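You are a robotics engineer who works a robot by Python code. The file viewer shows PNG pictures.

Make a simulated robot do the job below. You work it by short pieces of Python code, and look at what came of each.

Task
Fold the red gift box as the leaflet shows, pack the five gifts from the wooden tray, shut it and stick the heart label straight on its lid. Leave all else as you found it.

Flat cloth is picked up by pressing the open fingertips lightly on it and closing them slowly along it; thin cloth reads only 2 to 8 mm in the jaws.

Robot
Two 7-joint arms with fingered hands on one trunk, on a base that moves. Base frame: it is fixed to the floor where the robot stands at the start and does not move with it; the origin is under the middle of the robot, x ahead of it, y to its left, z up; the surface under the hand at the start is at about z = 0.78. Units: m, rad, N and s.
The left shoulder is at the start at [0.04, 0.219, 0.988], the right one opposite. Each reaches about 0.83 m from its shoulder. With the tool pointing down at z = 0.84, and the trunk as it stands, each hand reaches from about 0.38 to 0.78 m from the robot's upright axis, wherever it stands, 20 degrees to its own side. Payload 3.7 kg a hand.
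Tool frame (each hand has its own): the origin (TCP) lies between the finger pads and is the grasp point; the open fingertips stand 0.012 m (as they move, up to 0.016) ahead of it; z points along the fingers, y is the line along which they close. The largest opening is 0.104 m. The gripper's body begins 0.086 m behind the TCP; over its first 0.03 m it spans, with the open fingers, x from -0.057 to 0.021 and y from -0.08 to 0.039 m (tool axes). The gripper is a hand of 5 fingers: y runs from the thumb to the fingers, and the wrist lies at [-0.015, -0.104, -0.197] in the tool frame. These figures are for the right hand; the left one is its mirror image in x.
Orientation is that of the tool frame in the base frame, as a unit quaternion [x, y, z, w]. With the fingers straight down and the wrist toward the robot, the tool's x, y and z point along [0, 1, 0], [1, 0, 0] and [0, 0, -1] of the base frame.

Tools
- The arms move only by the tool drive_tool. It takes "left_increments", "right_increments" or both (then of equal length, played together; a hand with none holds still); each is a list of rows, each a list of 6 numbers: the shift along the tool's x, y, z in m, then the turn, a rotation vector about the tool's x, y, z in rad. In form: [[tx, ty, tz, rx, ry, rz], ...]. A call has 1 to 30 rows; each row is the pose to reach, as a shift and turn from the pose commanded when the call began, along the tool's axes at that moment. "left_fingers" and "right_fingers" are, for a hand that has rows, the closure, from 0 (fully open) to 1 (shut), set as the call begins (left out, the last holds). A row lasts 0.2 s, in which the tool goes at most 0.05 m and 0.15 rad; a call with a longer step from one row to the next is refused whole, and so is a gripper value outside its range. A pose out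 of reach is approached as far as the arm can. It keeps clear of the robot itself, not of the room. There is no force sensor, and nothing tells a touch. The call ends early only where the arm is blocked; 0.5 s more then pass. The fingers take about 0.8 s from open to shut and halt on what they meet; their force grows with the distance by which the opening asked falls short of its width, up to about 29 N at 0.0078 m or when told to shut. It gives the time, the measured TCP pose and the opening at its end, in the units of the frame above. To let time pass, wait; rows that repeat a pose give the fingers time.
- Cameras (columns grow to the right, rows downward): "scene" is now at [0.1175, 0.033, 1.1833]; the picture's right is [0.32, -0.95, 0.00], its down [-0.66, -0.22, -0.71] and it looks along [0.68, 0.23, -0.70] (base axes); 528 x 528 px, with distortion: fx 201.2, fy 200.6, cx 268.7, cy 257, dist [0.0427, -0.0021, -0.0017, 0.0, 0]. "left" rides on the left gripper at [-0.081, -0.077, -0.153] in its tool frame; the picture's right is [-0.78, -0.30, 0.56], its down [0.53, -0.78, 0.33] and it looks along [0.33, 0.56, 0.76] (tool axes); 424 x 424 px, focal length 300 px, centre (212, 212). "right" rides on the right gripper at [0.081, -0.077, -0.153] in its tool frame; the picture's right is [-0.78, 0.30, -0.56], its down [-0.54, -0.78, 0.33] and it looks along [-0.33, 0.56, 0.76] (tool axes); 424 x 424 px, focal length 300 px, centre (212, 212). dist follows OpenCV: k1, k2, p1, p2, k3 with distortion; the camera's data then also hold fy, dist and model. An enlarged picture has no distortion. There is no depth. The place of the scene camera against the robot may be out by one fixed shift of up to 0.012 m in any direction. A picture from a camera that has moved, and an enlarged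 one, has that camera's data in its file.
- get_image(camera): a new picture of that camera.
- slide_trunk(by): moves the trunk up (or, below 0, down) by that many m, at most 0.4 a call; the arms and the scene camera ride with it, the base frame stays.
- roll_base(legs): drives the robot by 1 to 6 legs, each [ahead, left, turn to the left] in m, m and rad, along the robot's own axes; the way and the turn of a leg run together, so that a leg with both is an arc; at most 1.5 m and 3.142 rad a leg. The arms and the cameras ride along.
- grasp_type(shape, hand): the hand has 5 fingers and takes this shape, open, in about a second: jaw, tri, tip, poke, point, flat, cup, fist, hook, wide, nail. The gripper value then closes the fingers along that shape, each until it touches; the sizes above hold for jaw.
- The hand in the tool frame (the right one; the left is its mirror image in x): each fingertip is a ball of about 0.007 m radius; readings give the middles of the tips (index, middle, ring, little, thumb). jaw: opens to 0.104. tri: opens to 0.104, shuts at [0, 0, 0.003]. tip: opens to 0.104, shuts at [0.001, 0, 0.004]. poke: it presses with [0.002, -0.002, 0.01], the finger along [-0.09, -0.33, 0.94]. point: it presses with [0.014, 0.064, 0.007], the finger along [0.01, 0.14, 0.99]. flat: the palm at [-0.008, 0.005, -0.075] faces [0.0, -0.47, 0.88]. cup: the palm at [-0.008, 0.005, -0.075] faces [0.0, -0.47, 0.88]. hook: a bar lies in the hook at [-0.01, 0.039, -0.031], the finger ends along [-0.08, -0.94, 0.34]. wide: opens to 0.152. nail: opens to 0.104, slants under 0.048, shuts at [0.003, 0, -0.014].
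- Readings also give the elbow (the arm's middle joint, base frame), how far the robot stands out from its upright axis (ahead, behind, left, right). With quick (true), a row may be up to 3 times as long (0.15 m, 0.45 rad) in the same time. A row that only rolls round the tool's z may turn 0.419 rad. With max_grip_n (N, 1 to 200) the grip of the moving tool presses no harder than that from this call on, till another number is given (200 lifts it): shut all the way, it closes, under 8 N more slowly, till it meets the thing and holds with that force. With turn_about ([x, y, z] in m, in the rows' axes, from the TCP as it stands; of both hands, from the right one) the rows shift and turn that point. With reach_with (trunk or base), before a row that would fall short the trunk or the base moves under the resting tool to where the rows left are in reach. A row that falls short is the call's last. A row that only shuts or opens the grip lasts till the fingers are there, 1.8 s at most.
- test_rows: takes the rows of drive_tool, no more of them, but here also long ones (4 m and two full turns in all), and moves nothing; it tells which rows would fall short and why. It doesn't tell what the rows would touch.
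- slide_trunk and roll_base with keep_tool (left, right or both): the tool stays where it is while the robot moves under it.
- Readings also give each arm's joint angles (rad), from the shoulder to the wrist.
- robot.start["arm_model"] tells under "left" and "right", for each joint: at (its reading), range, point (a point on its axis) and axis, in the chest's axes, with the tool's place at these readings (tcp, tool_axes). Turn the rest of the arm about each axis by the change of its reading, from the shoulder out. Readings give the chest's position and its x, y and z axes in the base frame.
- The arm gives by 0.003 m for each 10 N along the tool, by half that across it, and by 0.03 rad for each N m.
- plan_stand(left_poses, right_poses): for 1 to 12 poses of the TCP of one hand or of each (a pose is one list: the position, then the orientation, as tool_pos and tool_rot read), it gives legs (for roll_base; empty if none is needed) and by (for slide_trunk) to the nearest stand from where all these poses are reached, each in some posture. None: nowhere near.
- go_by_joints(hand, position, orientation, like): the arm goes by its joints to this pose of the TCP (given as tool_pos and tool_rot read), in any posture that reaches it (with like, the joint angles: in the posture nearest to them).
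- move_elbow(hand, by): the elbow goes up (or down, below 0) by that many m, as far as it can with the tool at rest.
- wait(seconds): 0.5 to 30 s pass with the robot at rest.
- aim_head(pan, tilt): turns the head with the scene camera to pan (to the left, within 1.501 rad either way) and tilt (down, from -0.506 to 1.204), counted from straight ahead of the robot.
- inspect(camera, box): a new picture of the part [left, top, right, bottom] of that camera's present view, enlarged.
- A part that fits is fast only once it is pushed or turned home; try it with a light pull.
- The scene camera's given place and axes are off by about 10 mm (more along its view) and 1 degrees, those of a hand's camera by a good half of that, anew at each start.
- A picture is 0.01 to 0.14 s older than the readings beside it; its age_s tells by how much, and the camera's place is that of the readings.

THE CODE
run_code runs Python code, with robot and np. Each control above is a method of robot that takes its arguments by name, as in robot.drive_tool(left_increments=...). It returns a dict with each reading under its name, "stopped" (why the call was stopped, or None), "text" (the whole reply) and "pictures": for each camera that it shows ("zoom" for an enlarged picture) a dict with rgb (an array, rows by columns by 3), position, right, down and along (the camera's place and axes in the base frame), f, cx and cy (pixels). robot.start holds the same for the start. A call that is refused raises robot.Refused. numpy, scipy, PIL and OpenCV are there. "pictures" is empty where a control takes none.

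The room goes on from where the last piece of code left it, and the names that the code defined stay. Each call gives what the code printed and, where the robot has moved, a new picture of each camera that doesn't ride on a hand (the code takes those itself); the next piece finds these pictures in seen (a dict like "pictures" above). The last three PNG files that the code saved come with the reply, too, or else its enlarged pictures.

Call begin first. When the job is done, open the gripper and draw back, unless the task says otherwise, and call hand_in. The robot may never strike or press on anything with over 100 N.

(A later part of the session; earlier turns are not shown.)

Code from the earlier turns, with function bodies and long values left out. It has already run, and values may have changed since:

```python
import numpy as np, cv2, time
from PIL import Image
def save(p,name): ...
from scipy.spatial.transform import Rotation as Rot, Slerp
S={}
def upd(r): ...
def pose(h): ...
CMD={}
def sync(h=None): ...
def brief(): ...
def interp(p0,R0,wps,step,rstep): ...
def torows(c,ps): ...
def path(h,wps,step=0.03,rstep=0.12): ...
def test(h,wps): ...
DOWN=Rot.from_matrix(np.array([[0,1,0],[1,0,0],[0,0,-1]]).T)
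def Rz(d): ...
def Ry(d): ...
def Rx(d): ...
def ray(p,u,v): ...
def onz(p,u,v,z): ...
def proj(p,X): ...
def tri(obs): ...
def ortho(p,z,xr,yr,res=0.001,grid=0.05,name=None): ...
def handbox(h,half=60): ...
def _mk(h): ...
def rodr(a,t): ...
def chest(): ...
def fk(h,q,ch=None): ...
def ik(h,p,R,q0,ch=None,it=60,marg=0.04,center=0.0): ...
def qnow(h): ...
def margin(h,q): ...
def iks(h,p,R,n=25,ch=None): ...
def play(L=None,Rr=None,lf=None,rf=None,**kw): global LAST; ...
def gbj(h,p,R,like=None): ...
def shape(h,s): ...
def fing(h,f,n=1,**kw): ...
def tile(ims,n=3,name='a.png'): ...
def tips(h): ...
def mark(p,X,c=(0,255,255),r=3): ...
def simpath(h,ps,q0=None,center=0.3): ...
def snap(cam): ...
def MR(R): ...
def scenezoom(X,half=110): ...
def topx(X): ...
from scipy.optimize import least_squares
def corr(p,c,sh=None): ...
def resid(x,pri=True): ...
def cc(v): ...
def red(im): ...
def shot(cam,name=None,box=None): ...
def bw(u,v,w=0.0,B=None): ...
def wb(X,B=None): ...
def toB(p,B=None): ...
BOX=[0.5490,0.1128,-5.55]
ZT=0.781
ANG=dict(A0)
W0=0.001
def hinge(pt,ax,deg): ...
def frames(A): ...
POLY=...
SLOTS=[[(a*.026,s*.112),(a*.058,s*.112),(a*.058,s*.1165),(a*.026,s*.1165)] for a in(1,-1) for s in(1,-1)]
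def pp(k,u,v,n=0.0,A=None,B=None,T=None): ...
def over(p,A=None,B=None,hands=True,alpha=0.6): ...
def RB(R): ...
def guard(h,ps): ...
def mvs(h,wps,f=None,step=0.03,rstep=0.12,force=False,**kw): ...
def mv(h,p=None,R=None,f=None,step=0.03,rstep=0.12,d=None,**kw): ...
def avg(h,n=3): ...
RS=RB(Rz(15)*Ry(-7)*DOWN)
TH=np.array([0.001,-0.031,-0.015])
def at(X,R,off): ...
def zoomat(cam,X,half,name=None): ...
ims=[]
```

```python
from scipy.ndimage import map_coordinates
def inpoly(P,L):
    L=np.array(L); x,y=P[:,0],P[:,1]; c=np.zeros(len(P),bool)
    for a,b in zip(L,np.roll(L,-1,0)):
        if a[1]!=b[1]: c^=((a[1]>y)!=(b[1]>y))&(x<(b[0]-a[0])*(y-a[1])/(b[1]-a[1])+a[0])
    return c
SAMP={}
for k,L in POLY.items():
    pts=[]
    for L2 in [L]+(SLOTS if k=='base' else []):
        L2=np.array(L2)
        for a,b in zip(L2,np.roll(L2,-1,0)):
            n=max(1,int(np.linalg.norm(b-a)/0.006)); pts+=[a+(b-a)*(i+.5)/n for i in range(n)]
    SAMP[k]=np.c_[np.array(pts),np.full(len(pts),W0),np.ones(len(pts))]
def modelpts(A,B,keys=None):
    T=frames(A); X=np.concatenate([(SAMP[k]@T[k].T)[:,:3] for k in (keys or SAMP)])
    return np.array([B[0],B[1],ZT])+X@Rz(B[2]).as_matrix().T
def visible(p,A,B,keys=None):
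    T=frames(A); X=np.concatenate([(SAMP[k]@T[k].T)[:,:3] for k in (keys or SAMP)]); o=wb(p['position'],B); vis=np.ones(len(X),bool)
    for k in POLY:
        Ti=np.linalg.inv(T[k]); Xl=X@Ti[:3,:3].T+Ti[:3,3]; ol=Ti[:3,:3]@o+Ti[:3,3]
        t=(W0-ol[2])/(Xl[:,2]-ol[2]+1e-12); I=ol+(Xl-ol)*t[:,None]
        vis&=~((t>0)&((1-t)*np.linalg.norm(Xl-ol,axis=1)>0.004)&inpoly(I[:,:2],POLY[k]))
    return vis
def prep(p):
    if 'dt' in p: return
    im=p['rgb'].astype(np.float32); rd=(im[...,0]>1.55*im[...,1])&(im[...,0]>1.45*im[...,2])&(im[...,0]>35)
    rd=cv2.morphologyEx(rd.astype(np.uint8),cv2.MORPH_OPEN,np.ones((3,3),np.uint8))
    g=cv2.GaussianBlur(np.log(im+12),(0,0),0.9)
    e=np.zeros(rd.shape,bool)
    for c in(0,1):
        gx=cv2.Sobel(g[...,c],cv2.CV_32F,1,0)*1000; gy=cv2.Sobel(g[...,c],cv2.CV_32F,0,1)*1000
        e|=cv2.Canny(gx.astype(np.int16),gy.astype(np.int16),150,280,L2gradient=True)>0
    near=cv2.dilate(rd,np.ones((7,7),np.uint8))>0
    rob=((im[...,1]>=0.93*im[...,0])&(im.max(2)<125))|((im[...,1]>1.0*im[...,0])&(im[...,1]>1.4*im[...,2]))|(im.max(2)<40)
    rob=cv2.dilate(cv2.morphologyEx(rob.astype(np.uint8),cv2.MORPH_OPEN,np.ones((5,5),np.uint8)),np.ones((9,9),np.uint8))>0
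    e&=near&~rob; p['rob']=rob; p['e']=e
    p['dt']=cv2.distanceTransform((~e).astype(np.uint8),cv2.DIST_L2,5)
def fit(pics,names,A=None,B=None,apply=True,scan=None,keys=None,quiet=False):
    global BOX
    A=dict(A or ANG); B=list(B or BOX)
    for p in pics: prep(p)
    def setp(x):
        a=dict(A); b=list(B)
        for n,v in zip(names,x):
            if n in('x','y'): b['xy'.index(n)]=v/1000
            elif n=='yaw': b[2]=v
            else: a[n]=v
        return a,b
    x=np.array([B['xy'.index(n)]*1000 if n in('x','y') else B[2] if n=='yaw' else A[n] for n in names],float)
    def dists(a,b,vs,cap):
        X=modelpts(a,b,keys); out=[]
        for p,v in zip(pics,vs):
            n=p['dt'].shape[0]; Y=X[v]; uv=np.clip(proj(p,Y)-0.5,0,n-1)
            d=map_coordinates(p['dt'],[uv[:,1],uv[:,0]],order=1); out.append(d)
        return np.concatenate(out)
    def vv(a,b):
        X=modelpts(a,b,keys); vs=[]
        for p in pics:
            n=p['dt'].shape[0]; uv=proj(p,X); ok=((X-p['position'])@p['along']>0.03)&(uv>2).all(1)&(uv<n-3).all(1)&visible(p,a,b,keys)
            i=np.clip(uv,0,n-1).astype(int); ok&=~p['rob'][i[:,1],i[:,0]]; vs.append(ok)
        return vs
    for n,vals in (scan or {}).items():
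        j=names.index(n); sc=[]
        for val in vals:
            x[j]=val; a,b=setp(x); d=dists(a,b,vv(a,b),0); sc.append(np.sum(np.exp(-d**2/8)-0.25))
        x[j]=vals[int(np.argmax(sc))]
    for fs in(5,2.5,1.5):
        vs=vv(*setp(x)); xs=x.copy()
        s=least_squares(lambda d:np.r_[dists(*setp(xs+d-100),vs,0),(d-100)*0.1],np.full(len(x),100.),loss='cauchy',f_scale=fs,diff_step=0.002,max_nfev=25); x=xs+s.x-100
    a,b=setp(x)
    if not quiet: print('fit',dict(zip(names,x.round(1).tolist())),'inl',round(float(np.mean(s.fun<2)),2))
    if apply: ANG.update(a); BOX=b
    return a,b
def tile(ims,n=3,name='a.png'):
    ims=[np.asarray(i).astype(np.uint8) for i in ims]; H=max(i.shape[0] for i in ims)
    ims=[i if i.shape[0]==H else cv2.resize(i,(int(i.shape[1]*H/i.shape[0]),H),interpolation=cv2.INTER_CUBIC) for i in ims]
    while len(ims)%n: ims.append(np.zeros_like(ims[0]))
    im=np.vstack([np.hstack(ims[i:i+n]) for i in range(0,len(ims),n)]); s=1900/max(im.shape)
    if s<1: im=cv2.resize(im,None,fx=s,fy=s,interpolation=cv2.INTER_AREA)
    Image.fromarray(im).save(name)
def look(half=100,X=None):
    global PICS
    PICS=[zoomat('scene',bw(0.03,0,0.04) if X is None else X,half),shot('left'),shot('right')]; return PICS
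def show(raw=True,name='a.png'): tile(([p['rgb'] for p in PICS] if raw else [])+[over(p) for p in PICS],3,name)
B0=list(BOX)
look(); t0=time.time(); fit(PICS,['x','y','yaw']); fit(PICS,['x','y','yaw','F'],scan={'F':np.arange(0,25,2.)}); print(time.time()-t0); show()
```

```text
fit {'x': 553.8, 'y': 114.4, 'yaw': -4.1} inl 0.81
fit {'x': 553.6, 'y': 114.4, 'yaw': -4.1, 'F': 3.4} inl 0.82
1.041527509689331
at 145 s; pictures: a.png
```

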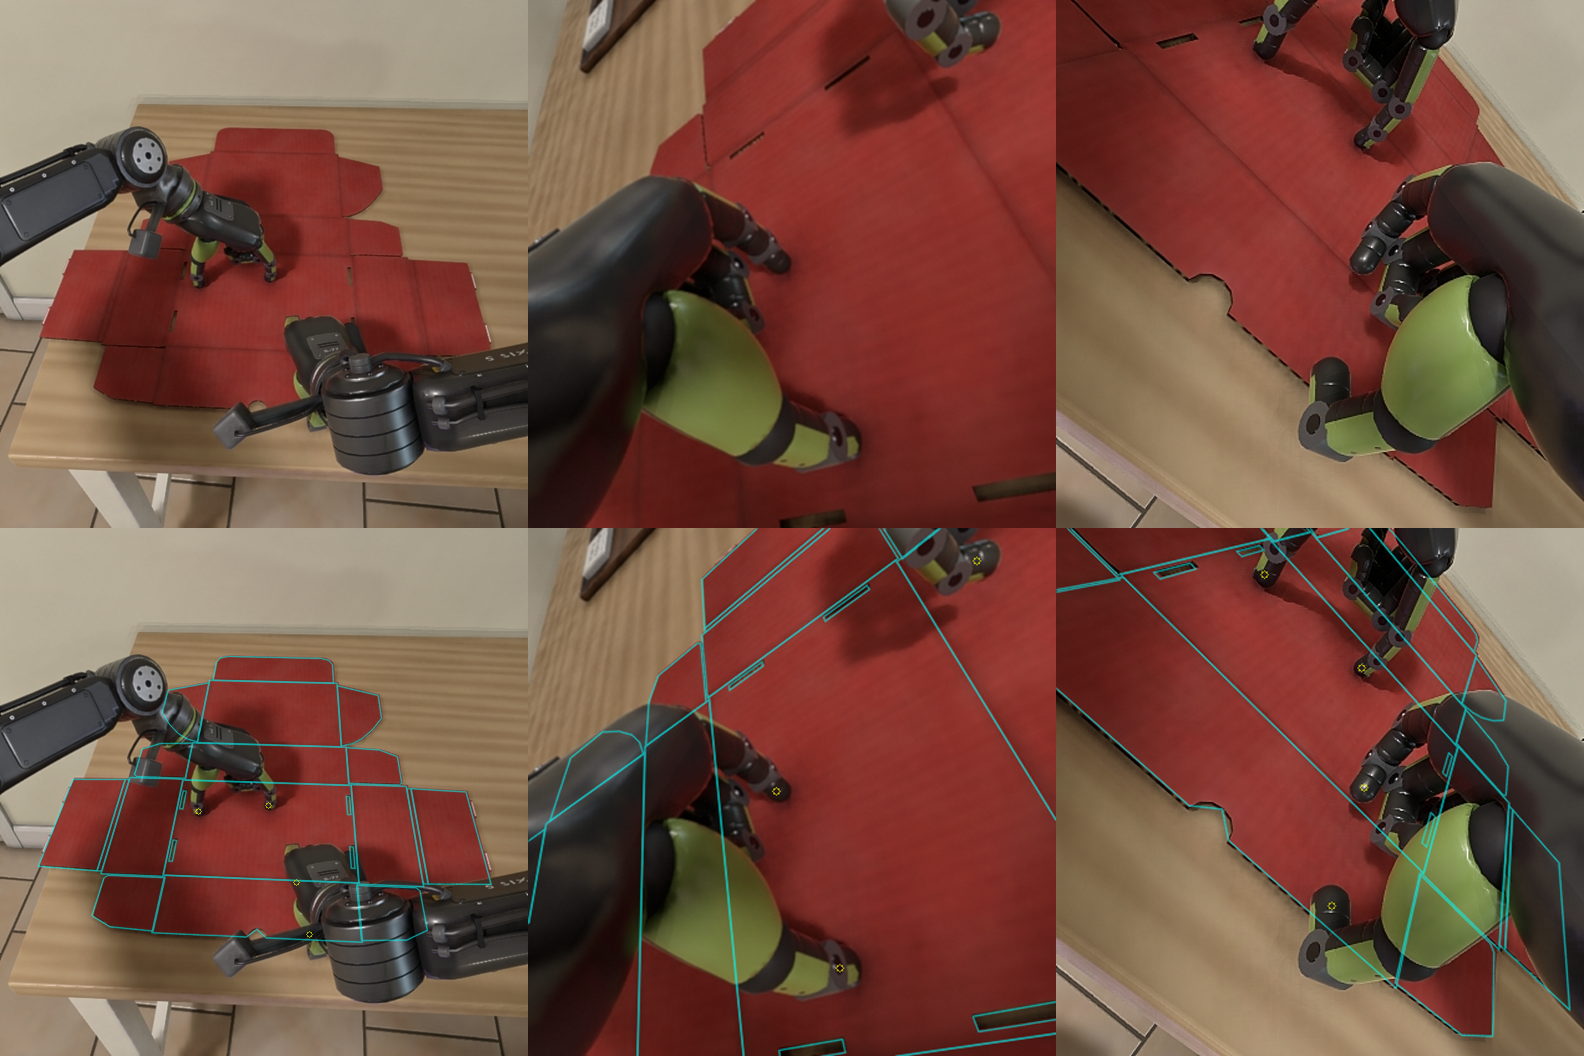

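```python
mv('right',d=[0,0,0.1])
mv('right',[0.40,0.03,1.22],Rz(80)*Ry(-35)*DOWN,rstep=0.1)
brief()
upd(robot.aim_head(pan=0,tilt=0.35))
T=tips('right'); print(T)
a=zoomat('scene',(T[0]+T[4])/2,44); 
tile([over(a,alpha=0.4)],1)
```

```text
t=149.9 
 left: p=[0.5788 0.1524 0.7938] z=[ 0. -0. -1.] y=[ 0.08 -1.    0.  ] err=[ 0.6 -2.8  4.8]mm 0.3deg w=0.0785 el=[0.341, 0.4124, 1.0553]
 right: p=[0.4023 0.0312 1.2195] z=[ 0.1   0.57 -0.82] y=[0.14 0.8  0.58] err=[ 2.3  1.2 -0.5]mm 0.4deg w=0.0452 el=[0.2192, -0.3669, 1.1757]
[[ 0.4036  0.0474  1.2489]
 [ 0.4063 -0.0011  1.2552]
 [ 0.4198 -0.0104  1.26  ]
 [ 0.431  -0.018   1.2649]
 [ 0.3954 -0.0022  1.2137]]
at 151 s; pictures: scene, a.png
```

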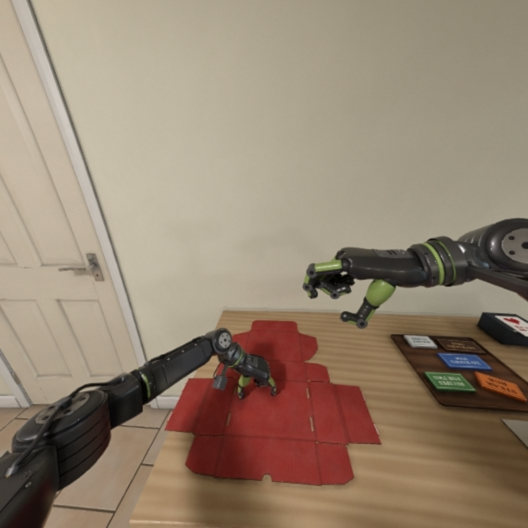

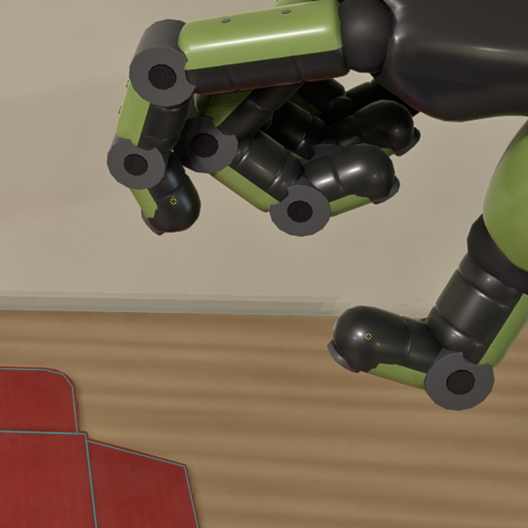

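```python
cam=shot('scene')['position']; P=np.array([0.38,0.05,1.24]); xd=(cam-P)/np.linalg.norm(cam-P)
zd=np.array([0,0.6,-0.8]); zd-=xd*(zd@xd); zd/=np.linalg.norm(zd); Rv=Rot.from_matrix(np.c_[xd,np.cross(zd,xd),zd])
mv('right',P,Rv); upd(robot.aim_head(pan=-0.3,tilt=0.35))
def sideview(h,yr=(-0.08,0.08),zr=(-0.06,0.02),half=60):
    c,R=pose(h); p=zoomat('scene',c+R.apply([0,np.mean(yr),np.mean(zr)]),half); q=dict(p)
    M=R.as_matrix(); N=np.array([-M[:,2],M[:,1],M[:,0]])
    q['position']=N@(p['position']-c)
    for k in('right','down','along'): q[k]=N@p[k]
    return ortho(q,0.002,(-zr[1],-zr[0]),yr,res=(yr[1]-yr[0])/900,grid=0.01)
ims=[]
for f in[0.36,0.42,0.48,0.56]:
    fing('right',f,2); print(f,S['right_fingertips'][0],S['right_fingertips'][4]); ims.append(sideview('right'))
tile(ims,2)
```

```text
0.36 [0.0002, 0.04, -0.0003] [0.0001, -0.0417, -0.0008]
0.42 [0.0005, 0.0371, -0.0047] [-0.0005, -0.0369, -0.0062]
0.48 [0.0, 0.0334, -0.0103] [-0.0004, -0.0339, -0.0117]
0.56 [0.0015, 0.0297, -0.0138] [0.0014, -0.0296, -0.0136]
at 160 s; pictures: scene, a.png
```

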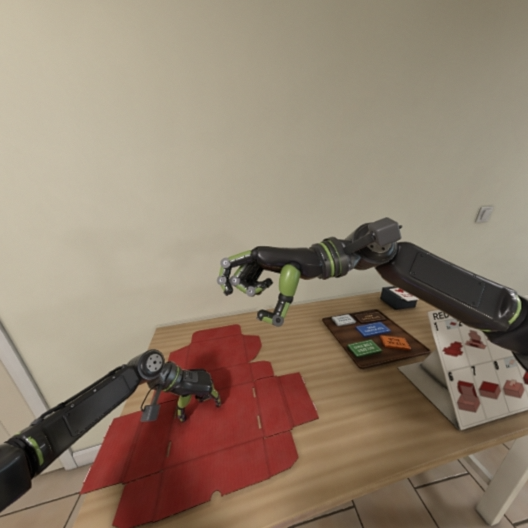

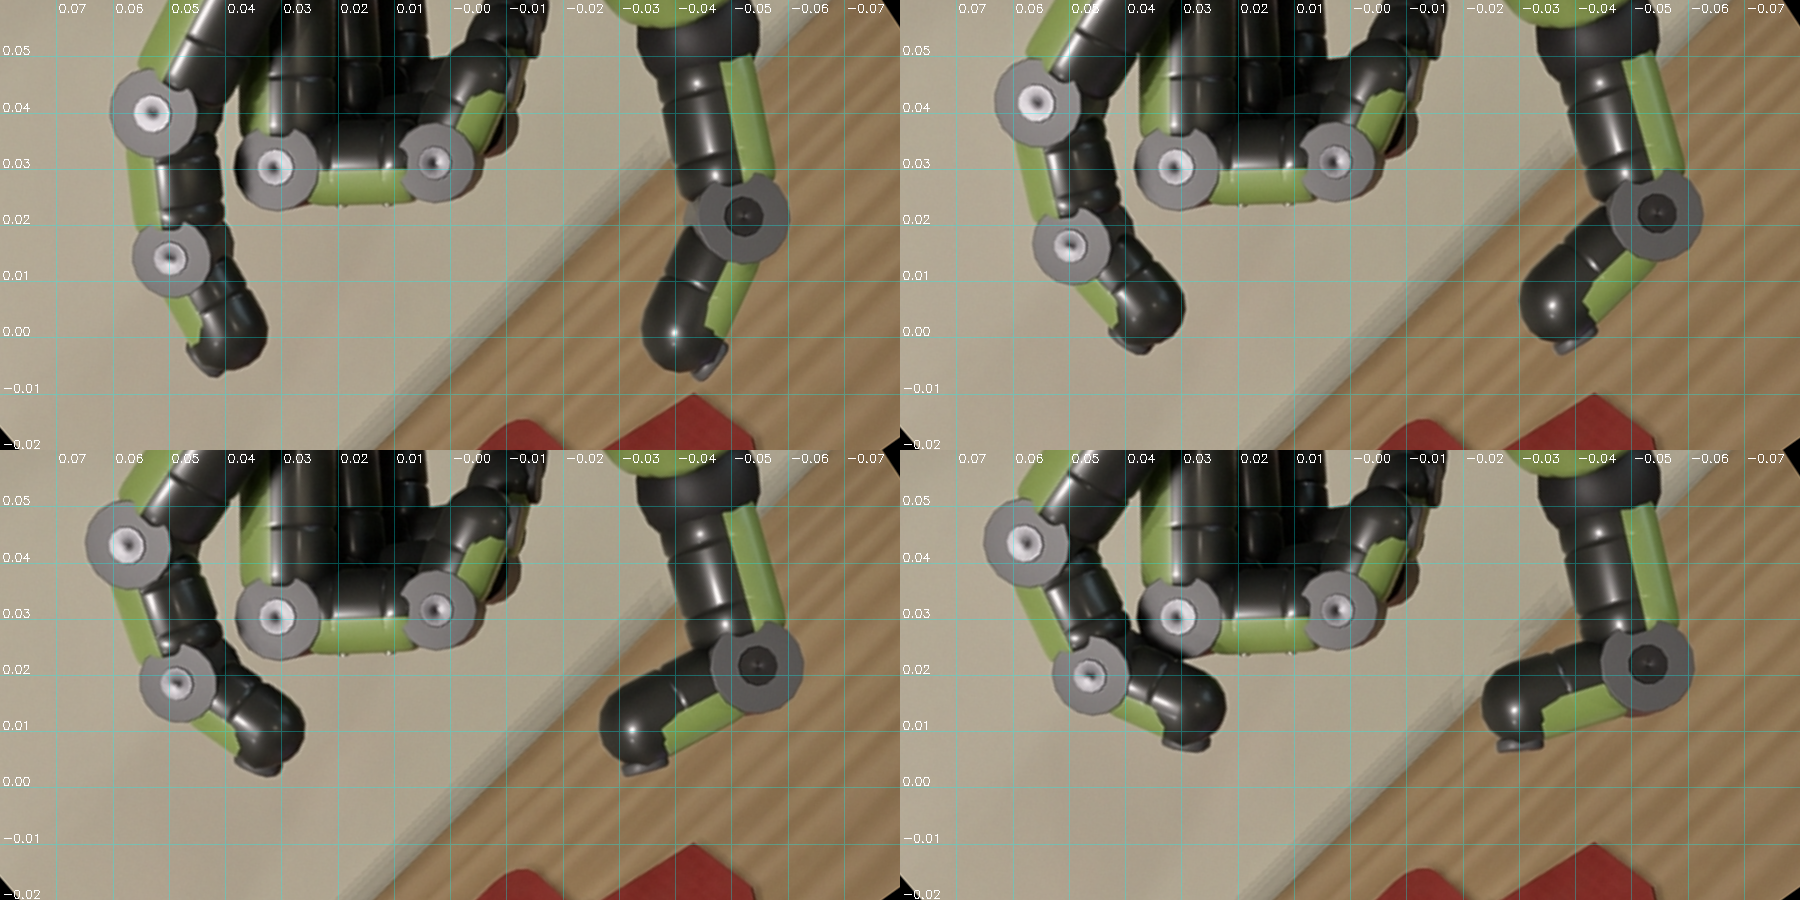

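```python
ZT=0.780; W0=0.0028
for k in SAMP: SAMP[k][:,2]=W0
ANG['F']=0
mv('right',[0.45,-0.15,1.05],Rz(40)*DOWN)
upd(robot.aim_head(pan=0.15,tilt=0.9))
look(115); fit(PICS[:2],['x','y','yaw'])
TB=[0.353,0.390,-3.5]
def moveB(h,Bn,B=None,step=0.01,**kw):
    B=B or BOX; p,R=CMD[h]; return mv(h,bw(*wb(p,B),B=Bn),Rz(Bn[2]-B[2])*R,step=step,rstep=0.05,**kw)
tgt=bw(0.0785+0.012,-0.088,0,B=TB); Bn=[tgt[0],tgt[1],-3.5]; print(Bn)
Bh=[BOX[0]+0.3*(Bn[0]-BOX[0]),BOX[1]+0.3*(Bn[1]-BOX[1]),BOX[2]]
moveB('left',Bh); BOX=Bh; brief()
look(115); fit(PICS[:2],['x','y','yaw']); print(Bh); show()
```

```text
fit {'x': 552.9, 'y': 114.1, 'yaw': -4.1} inl 0.88
[np.float64(0.4379589277781115), np.float64(0.2966392449109712), -3.5]
t=165.9 
 left: p=[0.5426 0.2079 0.7935] z=[ 0.01  0.   -1.  ] y=[ 0.08 -1.    0.  ] err=[-1.1 -2.   4.5]mm 0.3deg w=0.0768 el=[0.3136, 0.4764, 1.0607]
 right: p=[ 0.4506 -0.1506  1.048 ] z=[ 0.  0. -1.] y=[0.77 0.64 0.  ] err=[ 0.6 -0.6 -2. ]mm 0.3deg w=0.0441 el=[0.1537, -0.3988, 1.179]
fit {'x': 558.4, 'y': 193.6, 'yaw': -4.4} inl 0.54
[np.float64(0.518432348487465), np.float64(0.1688455703407122), np.float64(-4.050830496544322)]
at 166 s; pictures: scene, a.png
```

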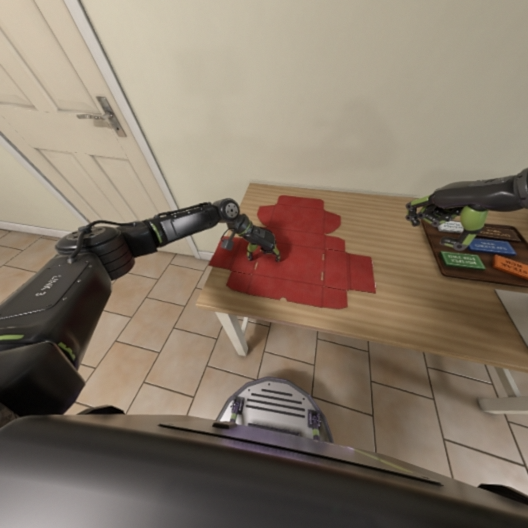

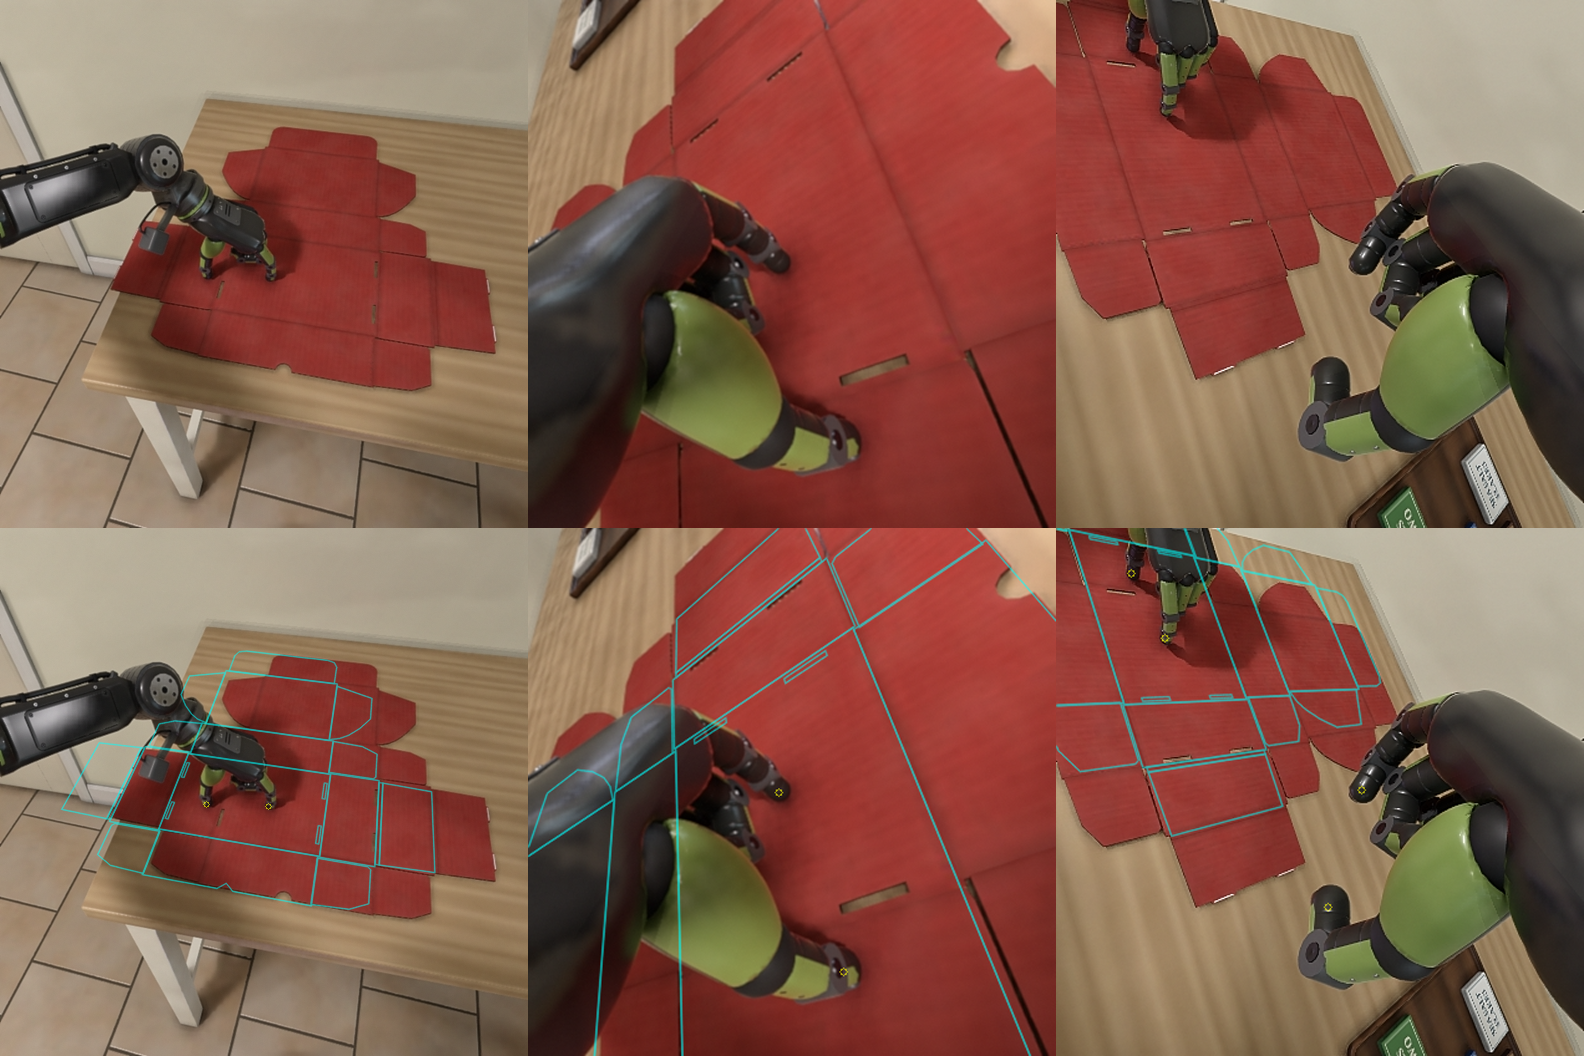

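```python
BOX=[0.5529,0.1141,-4.1]
mv('left',d=[0,0,0.06]); shape('left','wide'); print(S['left_fingertips'])
look(115); fit(PICS,['x','y','yaw'])
z=zoomat('scene',pose('left')[0]+[0,0,0.04],50); tile([z['rgb'],over(PICS[0]),PICS[1]['rgb']])
```

```text
[[-0.0061, 0.0816, -0.014], [0.0115, 0.0816, -0.0123], [0.0292, 0.0788, -0.0148], [0.0466, 0.0691, -0.0288], [0.0014, -0.0827, -0.0137]]
fit {'x': 552.0, 'y': 115.4, 'yaw': -3.8} inl 0.91
at 168 s; pictures: scene, a.png
```

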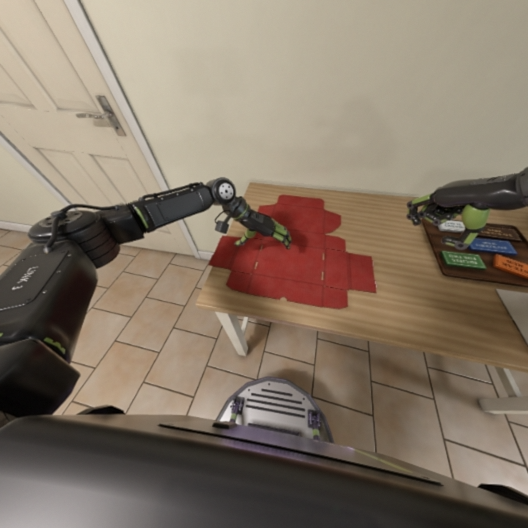

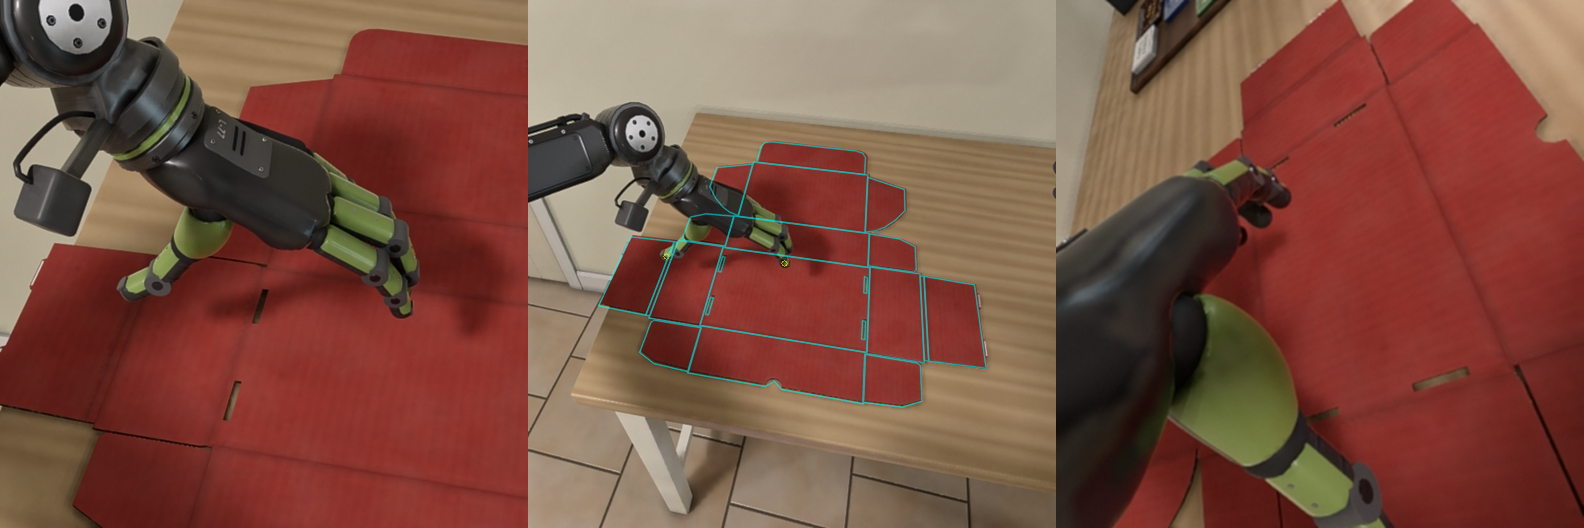

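```python
def err(h): return ((pose(h)[0]-CMD[h][0])*1000).round(1)
RH=RB(Rz(-60)*DOWN)
mv('left',bw(0.0,-0.012,0.03),RH)
for w in[0.004,-0.002,-0.005,-0.008]:
    mv('left',bw(0.0,-0.012,w),step=0.01); print(w,err('left'),tips('left')[:,2])
B1=list(BOX); Bh=[BOX[0]+0.12*(Bn[0]-BOX[0]),BOX[1]+0.12*(Bn[1]-BOX[1]),BOX[2]]
moveB('left',Bh); brief()
look(115)
fit(PICS,['x','y','yaw'],B=B1,apply=False); fit(PICS,['x','y','yaw'],B=Bh); print(Bh); show()
```

```text
0.004 [-0.4 -1.3  2.5] [0.8006 0.7993 0.8032 0.8231 0.802 ]
-0.002 [ 0.4 -1.   2.4] [0.7947 0.7934 0.7973 0.8173 0.7957]
-0.005 [-0.9 -0.7  1.8] [0.7911 0.7898 0.7937 0.8137 0.7921]
-0.008 [-0.6 -2.7  5. ] [0.7918 0.7919 0.7944 0.8143 0.7919]
t=172.8 
 left: p=[0.5359 0.1238 0.7759] z=[ 0.   -0.01 -1.  ] y=[ 0.44 -0.9   0.01] err=[-1.6 -1.4  3.9]mm 0.4deg w=0.1517 el=[0.3298, 0.4431, 1.0678]
 right: p=[ 0.4509 -0.1493  1.0476] z=[ 0.  0. -1.] y=[0.77 0.64 0.  ] err=[ 0.9  0.7 -2.4]mm 0.3deg w=0.0441 el=[0.1531, -0.3972, 1.1735]
fit {'x': 554.4, 'y': 115.0, 'yaw': -3.9} inl 0.91
fit {'x': 554.4, 'y': 115.1, 'yaw': -3.9} inl 0.91
[np.float64(0.5382776202361748), np.float64(0.13715056860057948), np.float64(-3.819362000613026)]
at 173 s; pictures: scene, a.png
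```

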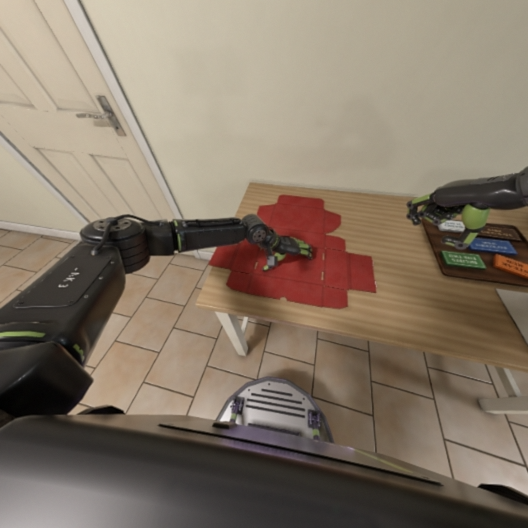

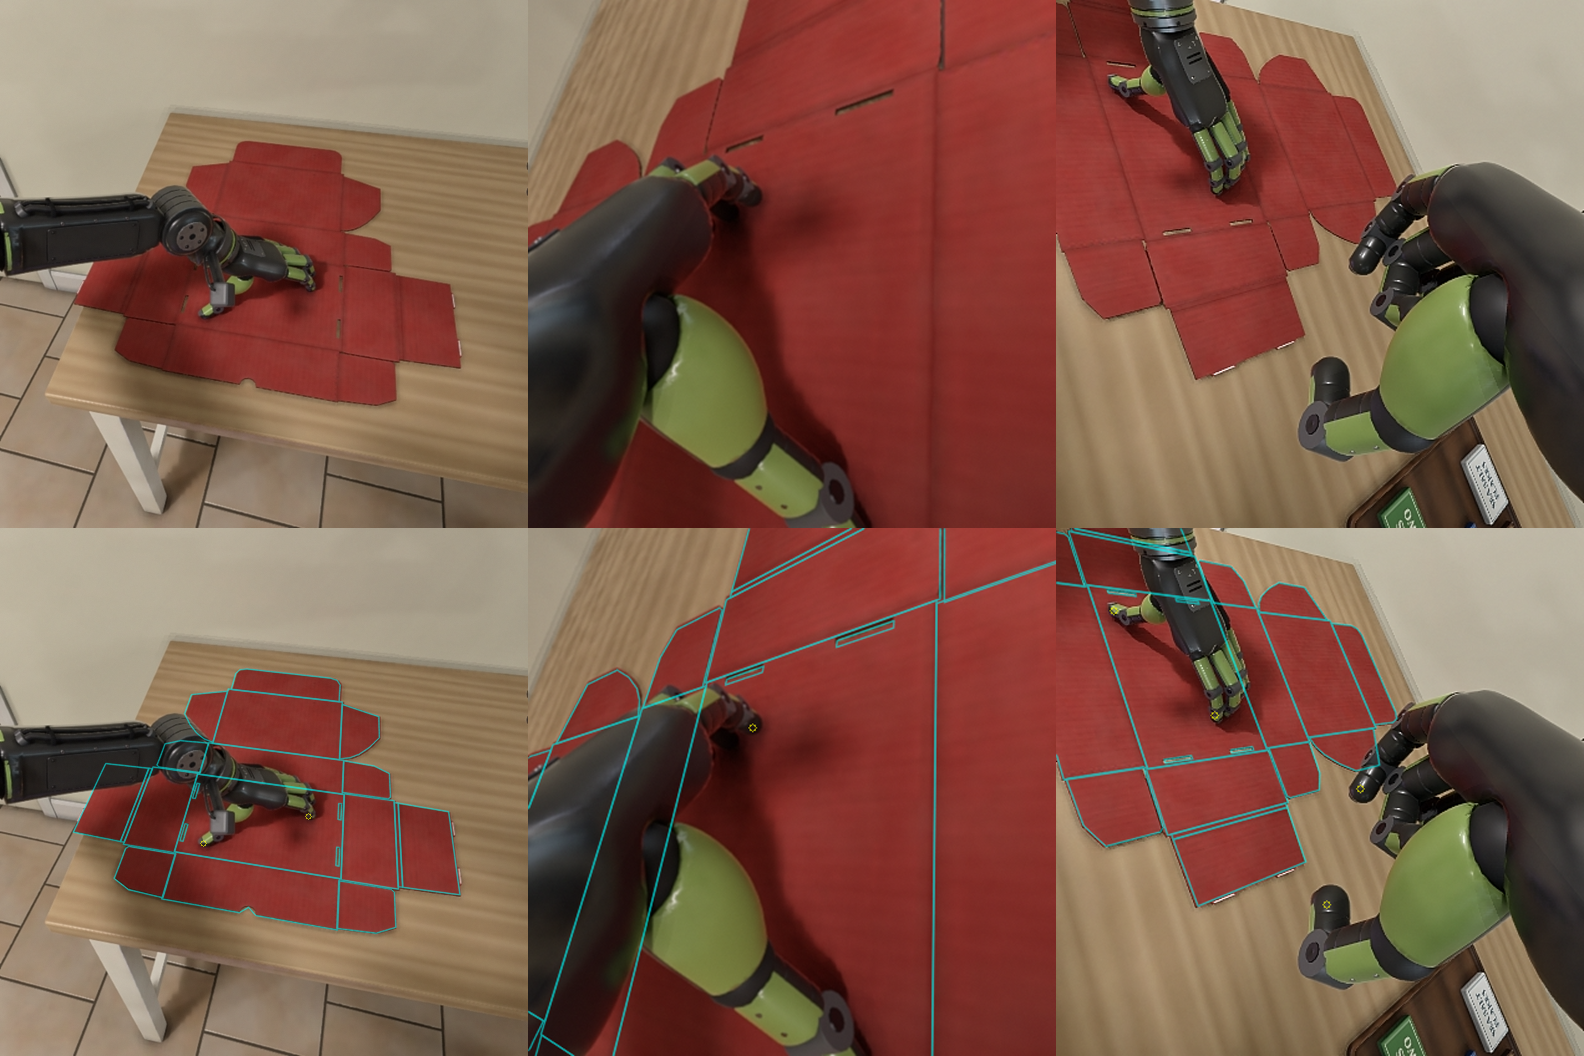

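```python
def trim(hs,n=4):
    hs=[hs] if isinstance(hs,str) else hs; E={h:[] for h in hs}; Q={h:[] for h in hs}; c={h:CMD[h] for h in hs}
    for i in range(n):
        d=np.array([0,0,0.002*(1-i%2)]); a={h:[(c[h][0]+d,c[h][1])] for h in hs}
        play(a.get('left'),a.get('right'))
        for h in hs: E[h].append(pose(h)[0]-CMD[h][0]); Q[h].append((pose(h)[1]*CMD[h][1].inv()).as_rotvec())
    for h in hs: CMD[h]=(CMD[h][0]+np.mean(E[h],0),Rot.from_rotvec(np.mean(Q[h],0))*CMD[h][1])
    return {h:(np.mean(E[h],0)*1000).round(1) for h in hs}
def mv2(Lw,Rw,step=0.03,rstep=0.12,lf=None,rf=None,**kw):
    # waypoint lists of equal length, played in step
    L=[];Rr=[]; cl,cr=CMD['left'],CMD['right']
    for (pl,Rl),(pr,R2) in zip(Lw,Rw):
        Rl=cl[1] if Rl is None else Rl; R2=cr[1] if R2 is None else R2
        n=max(len(interp(*cl,[(pl,Rl)],step,rstep)),len(interp(*cr,[(pr,R2)],step,rstep)))
        for c,p,R,o in((cl,pl,Rl,L),(cr,pr,R2,Rr)):
            rv=(c[1].inv()*R).as_rotvec()
            o+=[(c[0]+(np.array(p)-c[0])*i/n,c[1]*Rot.from_rotvec(rv*i/n)) for i in range(1,n+1)]
        cl,cr=L[-1],Rr[-1]
    guard('left',L); guard('right',Rr); return play(L,Rr,lf,rf,**kw)
BOX=[0.5535,0.1151,-3.9]
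mv('left',d=[0,0,0.08]); shape('left','poke'); shape('right','poke')
print(S['left_fingertips'][0],S['right_fingertips'][0])
PK={'right':np.array([0.0024,0.0045,0.0044]),'left':np.array([-0.0024,0.0045,0.0044])}
RL=RB(Rz(-10)*Ry(-10)*DOWN); RR=RB(Rz(20)*Ry(-10)*DOWN)
def pk(h,X,R): return (at(X,R,PK[h]),R)
mv2([pk('left',bw(0.092,0.209,0.04),RL)],[pk('right',bw(0.092,-0.209,0.04),RR)])
print(trim(['left','right']))
mv2([pk('left',bw(0.092,0.209,0.0082),RL)],[pk('right',bw(0.092,-0.209,0.0082),RR)],step=0.015); brief()
print(wb(tips('left')[0]),wb(tips('right')[0]))
look(115); show()
```

```text
[-0.0014, 0.0011, 0.0033] [0.002, 0.0062, 0.0048]
{'left': array([-0.1, -0.2,  2.1]), 'right': array([ 1.3, -1.4,  0.2])}
t=183.9 
 left: p=[0.6556 0.3207 0.7922] z=[ 0.17 -0.05 -0.98] y=[ 0.96 -0.23  0.17] err=[ 0.6 -0.2  0.4]mm 0.3deg w=0.0 el=[0.2892, 0.5202, 1.0664]
 right: p=[ 0.6272 -0.1028  0.7924] z=[ 0.17  0.05 -0.98] y=[0.95 0.27 0.18] err=[0.5 0.6 0.6]mm 0.2deg w=0.0002 el=[0.2653, -0.3112, 1.0619]
[0.0893 0.2104 0.0091] [ 0.0887 -0.2106  0.0095]
at 184 s; pictures: scene, a.png
```

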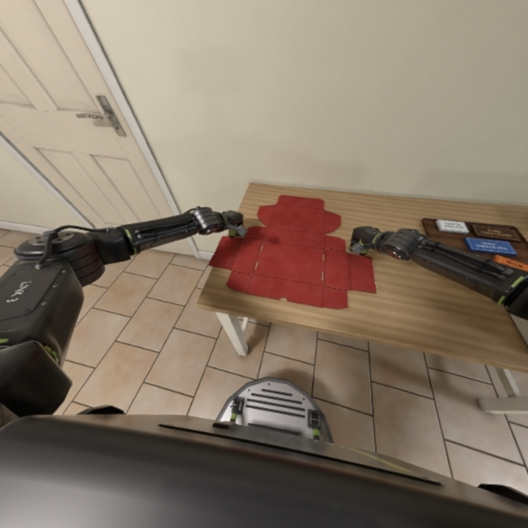

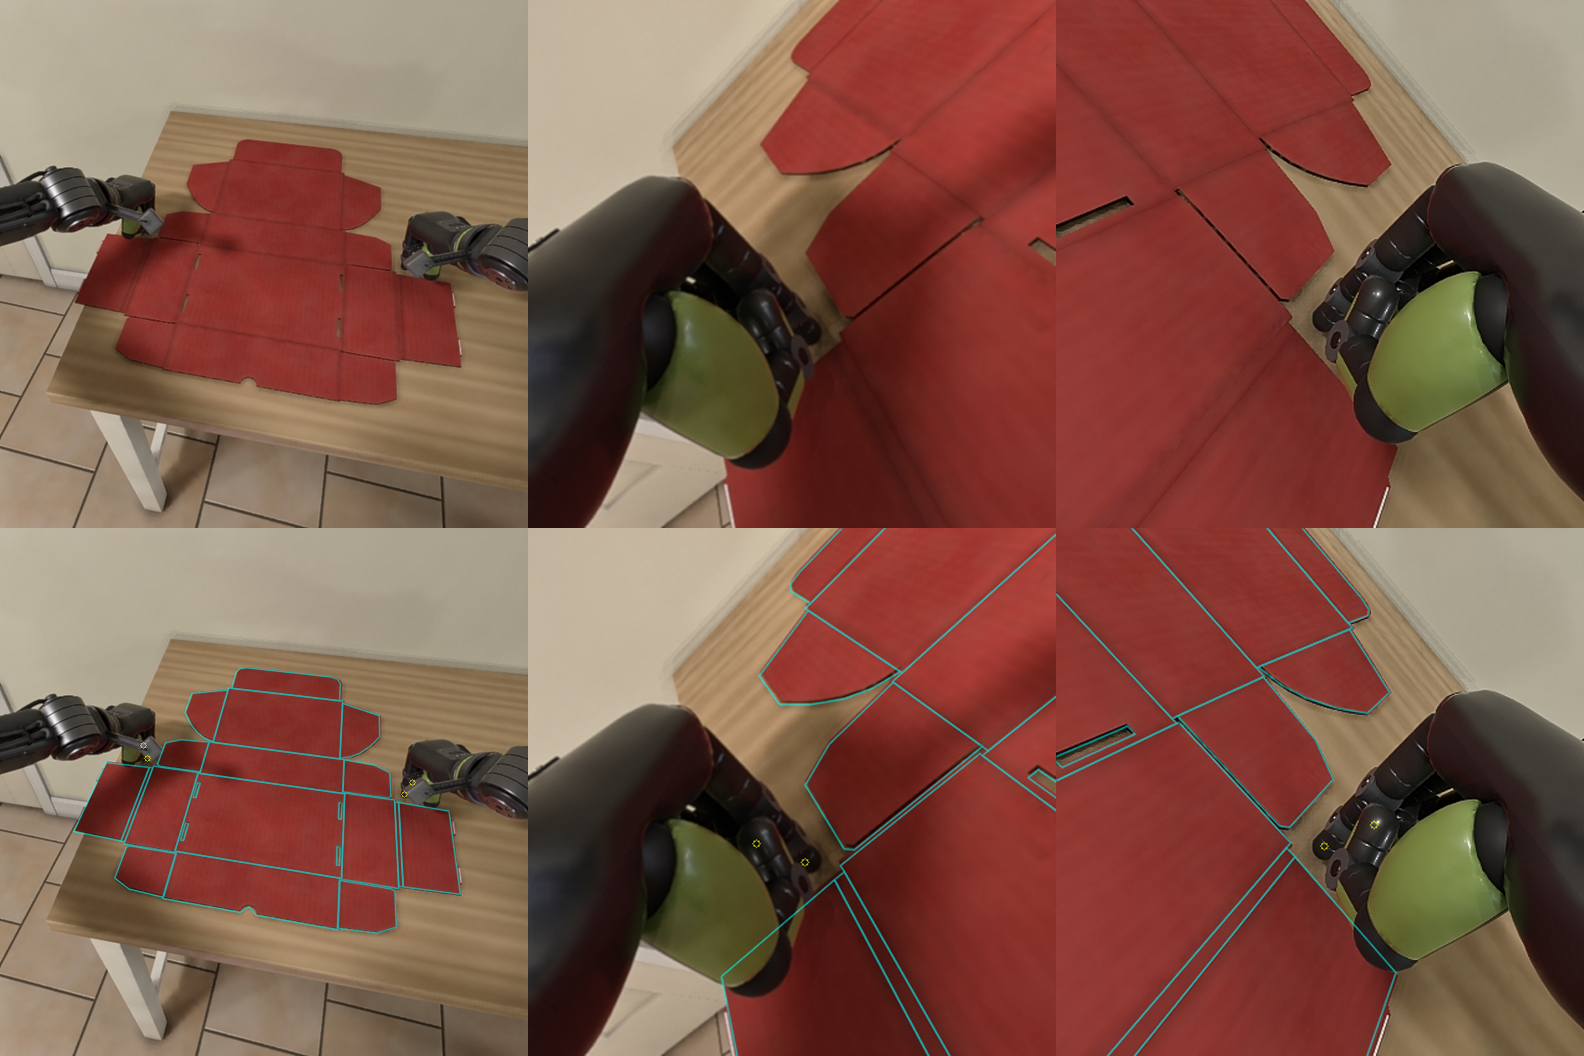

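```python
mv2([pk('left',bw(0.092,0.209,0.0068),RL),pk('left',bw(0.087,0.202,0.0068),RL)],[pk('right',bw(0.092,-0.209,0.0068),RR),pk('right',bw(0.088,-0.200,0.0068),RR)],step=0.005)
def moveB2(Bn,B=None,step=0.008):
    B=B or BOX; a={h:[(bw(*wb(CMD[h][0],B),B=Bn),Rz(Bn[2]-B[2])*CMD[h][1])] for h in CMD}; mv2(a['left'],a['right'],step=step,rstep=0.05)
B1=list(BOX); Bh=[BOX[i]+0.25*(Bn[i]-BOX[i]) for i in range(3)]
moveB2(Bh); brief()
look(115)
fit(PICS,['x','y','yaw'],B=Bh); print(Bh); show()
```

```text
t=186.7 
 left: p=[0.6208 0.3592 0.7893] z=[ 0.17 -0.05 -0.98] y=[ 0.96 -0.23  0.17] err=[ 0.5 -0.6 -1.1]mm 0.3deg w=0.0 el=[0.2595, 0.5594, 1.0691]
 right: p=[ 0.5957 -0.0469  0.7902] z=[ 0.17  0.05 -0.98] y=[0.95 0.27 0.18] err=[ 0.9  1.8 -0.2]mm 0.3deg w=0.0002 el=[0.2601, -0.2988, 1.0458]
fit {'x': 527.5, 'y': 141.2, 'yaw': -2.9} inl 0.89
[np.float64(0.5246147319445279), np.float64(0.1604848112277428), -3.8]
at 187 s; pictures: scene, a.png
```

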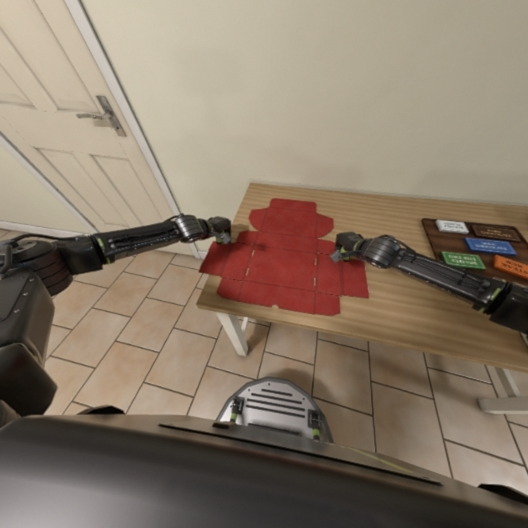

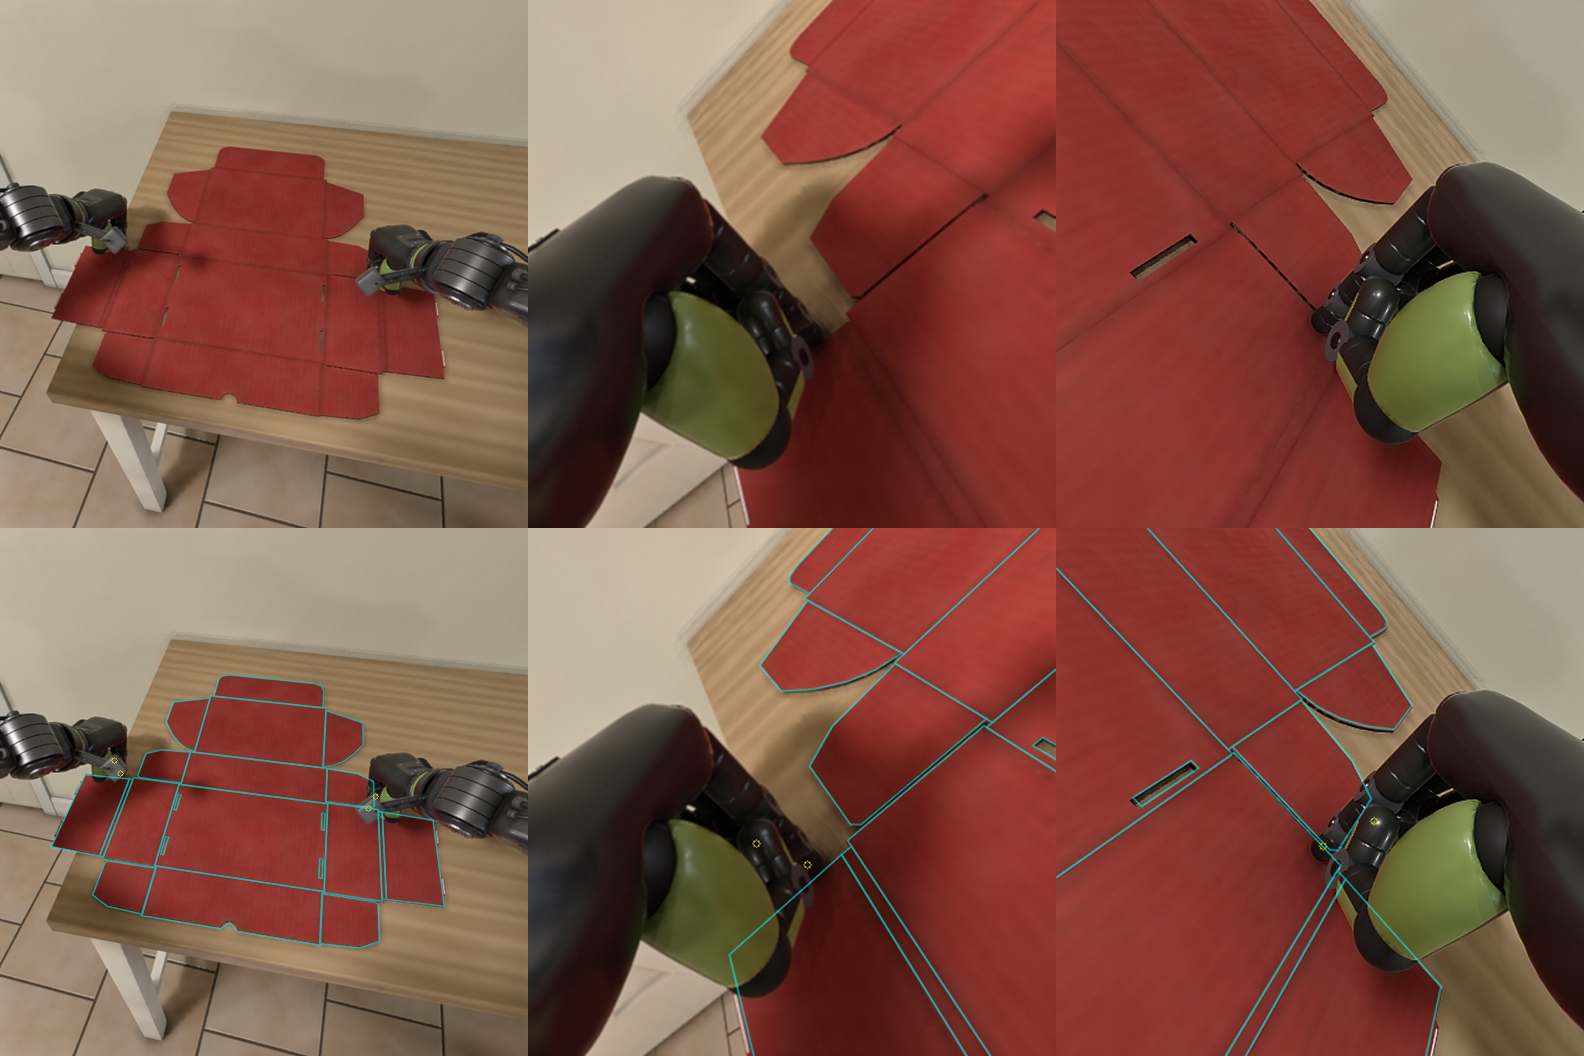

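```python
print(S['right_fingertips'],tips('right')[0],tips('left')[0],S['left_fingertips'][0])
tile([zoomat('right',tips('right')[0],50)['rgb'],zoomat('left',tips('left')[0],50)['rgb']],2)
mv('right',d=[0,0,0.02]); print(S['right_fingertips'][0])
def probe(h,X,R,off,ws):
    for w in ws:
        mv(h,at([X[0],X[1],ZT+w],R,off),R,step=0.02); print(w,err(h),S[h+'_fingertips'][0],round(tips(h)[0][2],4),round(pose(h)[0][2],4))
probe('right',bw(0.12,-0.215),RR,PK['right'],[0.025,0.010,0.008,0.007,0.006,0.005,0.004,0.003])
mv('right',d=[0,0,0.02])
probe('right',bw(0.12,-0.16),RR,PK['right'],[0.025,0.012,0.010,0.009,0.008,0.007,0.006,0.005])
mv('right',d=[0,0,0.02])
```

```text
[[0.0023, -0.0009, 0.0031], [-0.0088, -0.0044, -0.0469], [-0.0254, -0.007, -0.055], [-0.0368, -0.0091, -0.0629], [0.0065, -0.0033, -0.0404]] [ 0.5947 -0.0448  0.787 ] [0.6199 0.3563 0.7861] [-0.003, -0.0007, 0.0031]
[0.0025, 0.0003, 0.0029]
0.025 [-0.8 -0.4  1. ] [0.0025, 0.0003, 0.0029] 0.8068 0.8096
0.01 [-1.7 -0.9 -1.3] [0.0025, -0.0025, 0.0021] 0.7898 0.7923
0.008 [-0.5  2.4  0.1] [0.0025, -0.0025, 0.0021] 0.7892 0.7917
0.007 [-0.3  0.4 -0.2] [0.0025, -0.0025, 0.0021] 0.7879 0.7904
0.006 [-0.2  0.6  0.9] [0.0025, -0.0025, 0.0021] 0.788 0.7905
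0.005 [-0.2  0.8  0.7] [0.0025, -0.0025, 0.0021] 0.7868 0.7893
0.004 [0.1 0.4 1.4] [0.0019, -0.0014, 0.003] 0.7858 0.789
0.003 [0.2 0.5 2.9] [0.0021, -0.0001, 0.0027] 0.7868 0.7895
0.025 [0.2 0.6 1. ] [0.0018, 0.0006, 0.003] 0.8067 0.8096
0.012 [-1.3  1.4  0.9] [0.0018, 0.0006, 0.003] 0.7936 0.7965
0.01 [-0.3  1.5  1.2] [0.0018, 0.0006, 0.003] 0.792 0.7948
0.009 [-1.5  1.8  1. ] [0.0018, 0.0006, 0.003] 0.7908 0.7936
0.008 [1.7 1.4 1.6] [0.0023, 0.0003, 0.003] 0.7903 0.7932
0.007 [1.2 1.2 2.7] [0.0024, 0.0011, 0.0031] 0.7905 0.7933
0.006 [-0.1  2.7  3.5] [0.0024, 0.0011, 0.0031] 0.7903 0.7931
0.005 [1.  1.2 4.1] [0.0016, -0.0003, 0.0026] 0.7901 0.7927
at 200 s; pictures: scene, a.png
```

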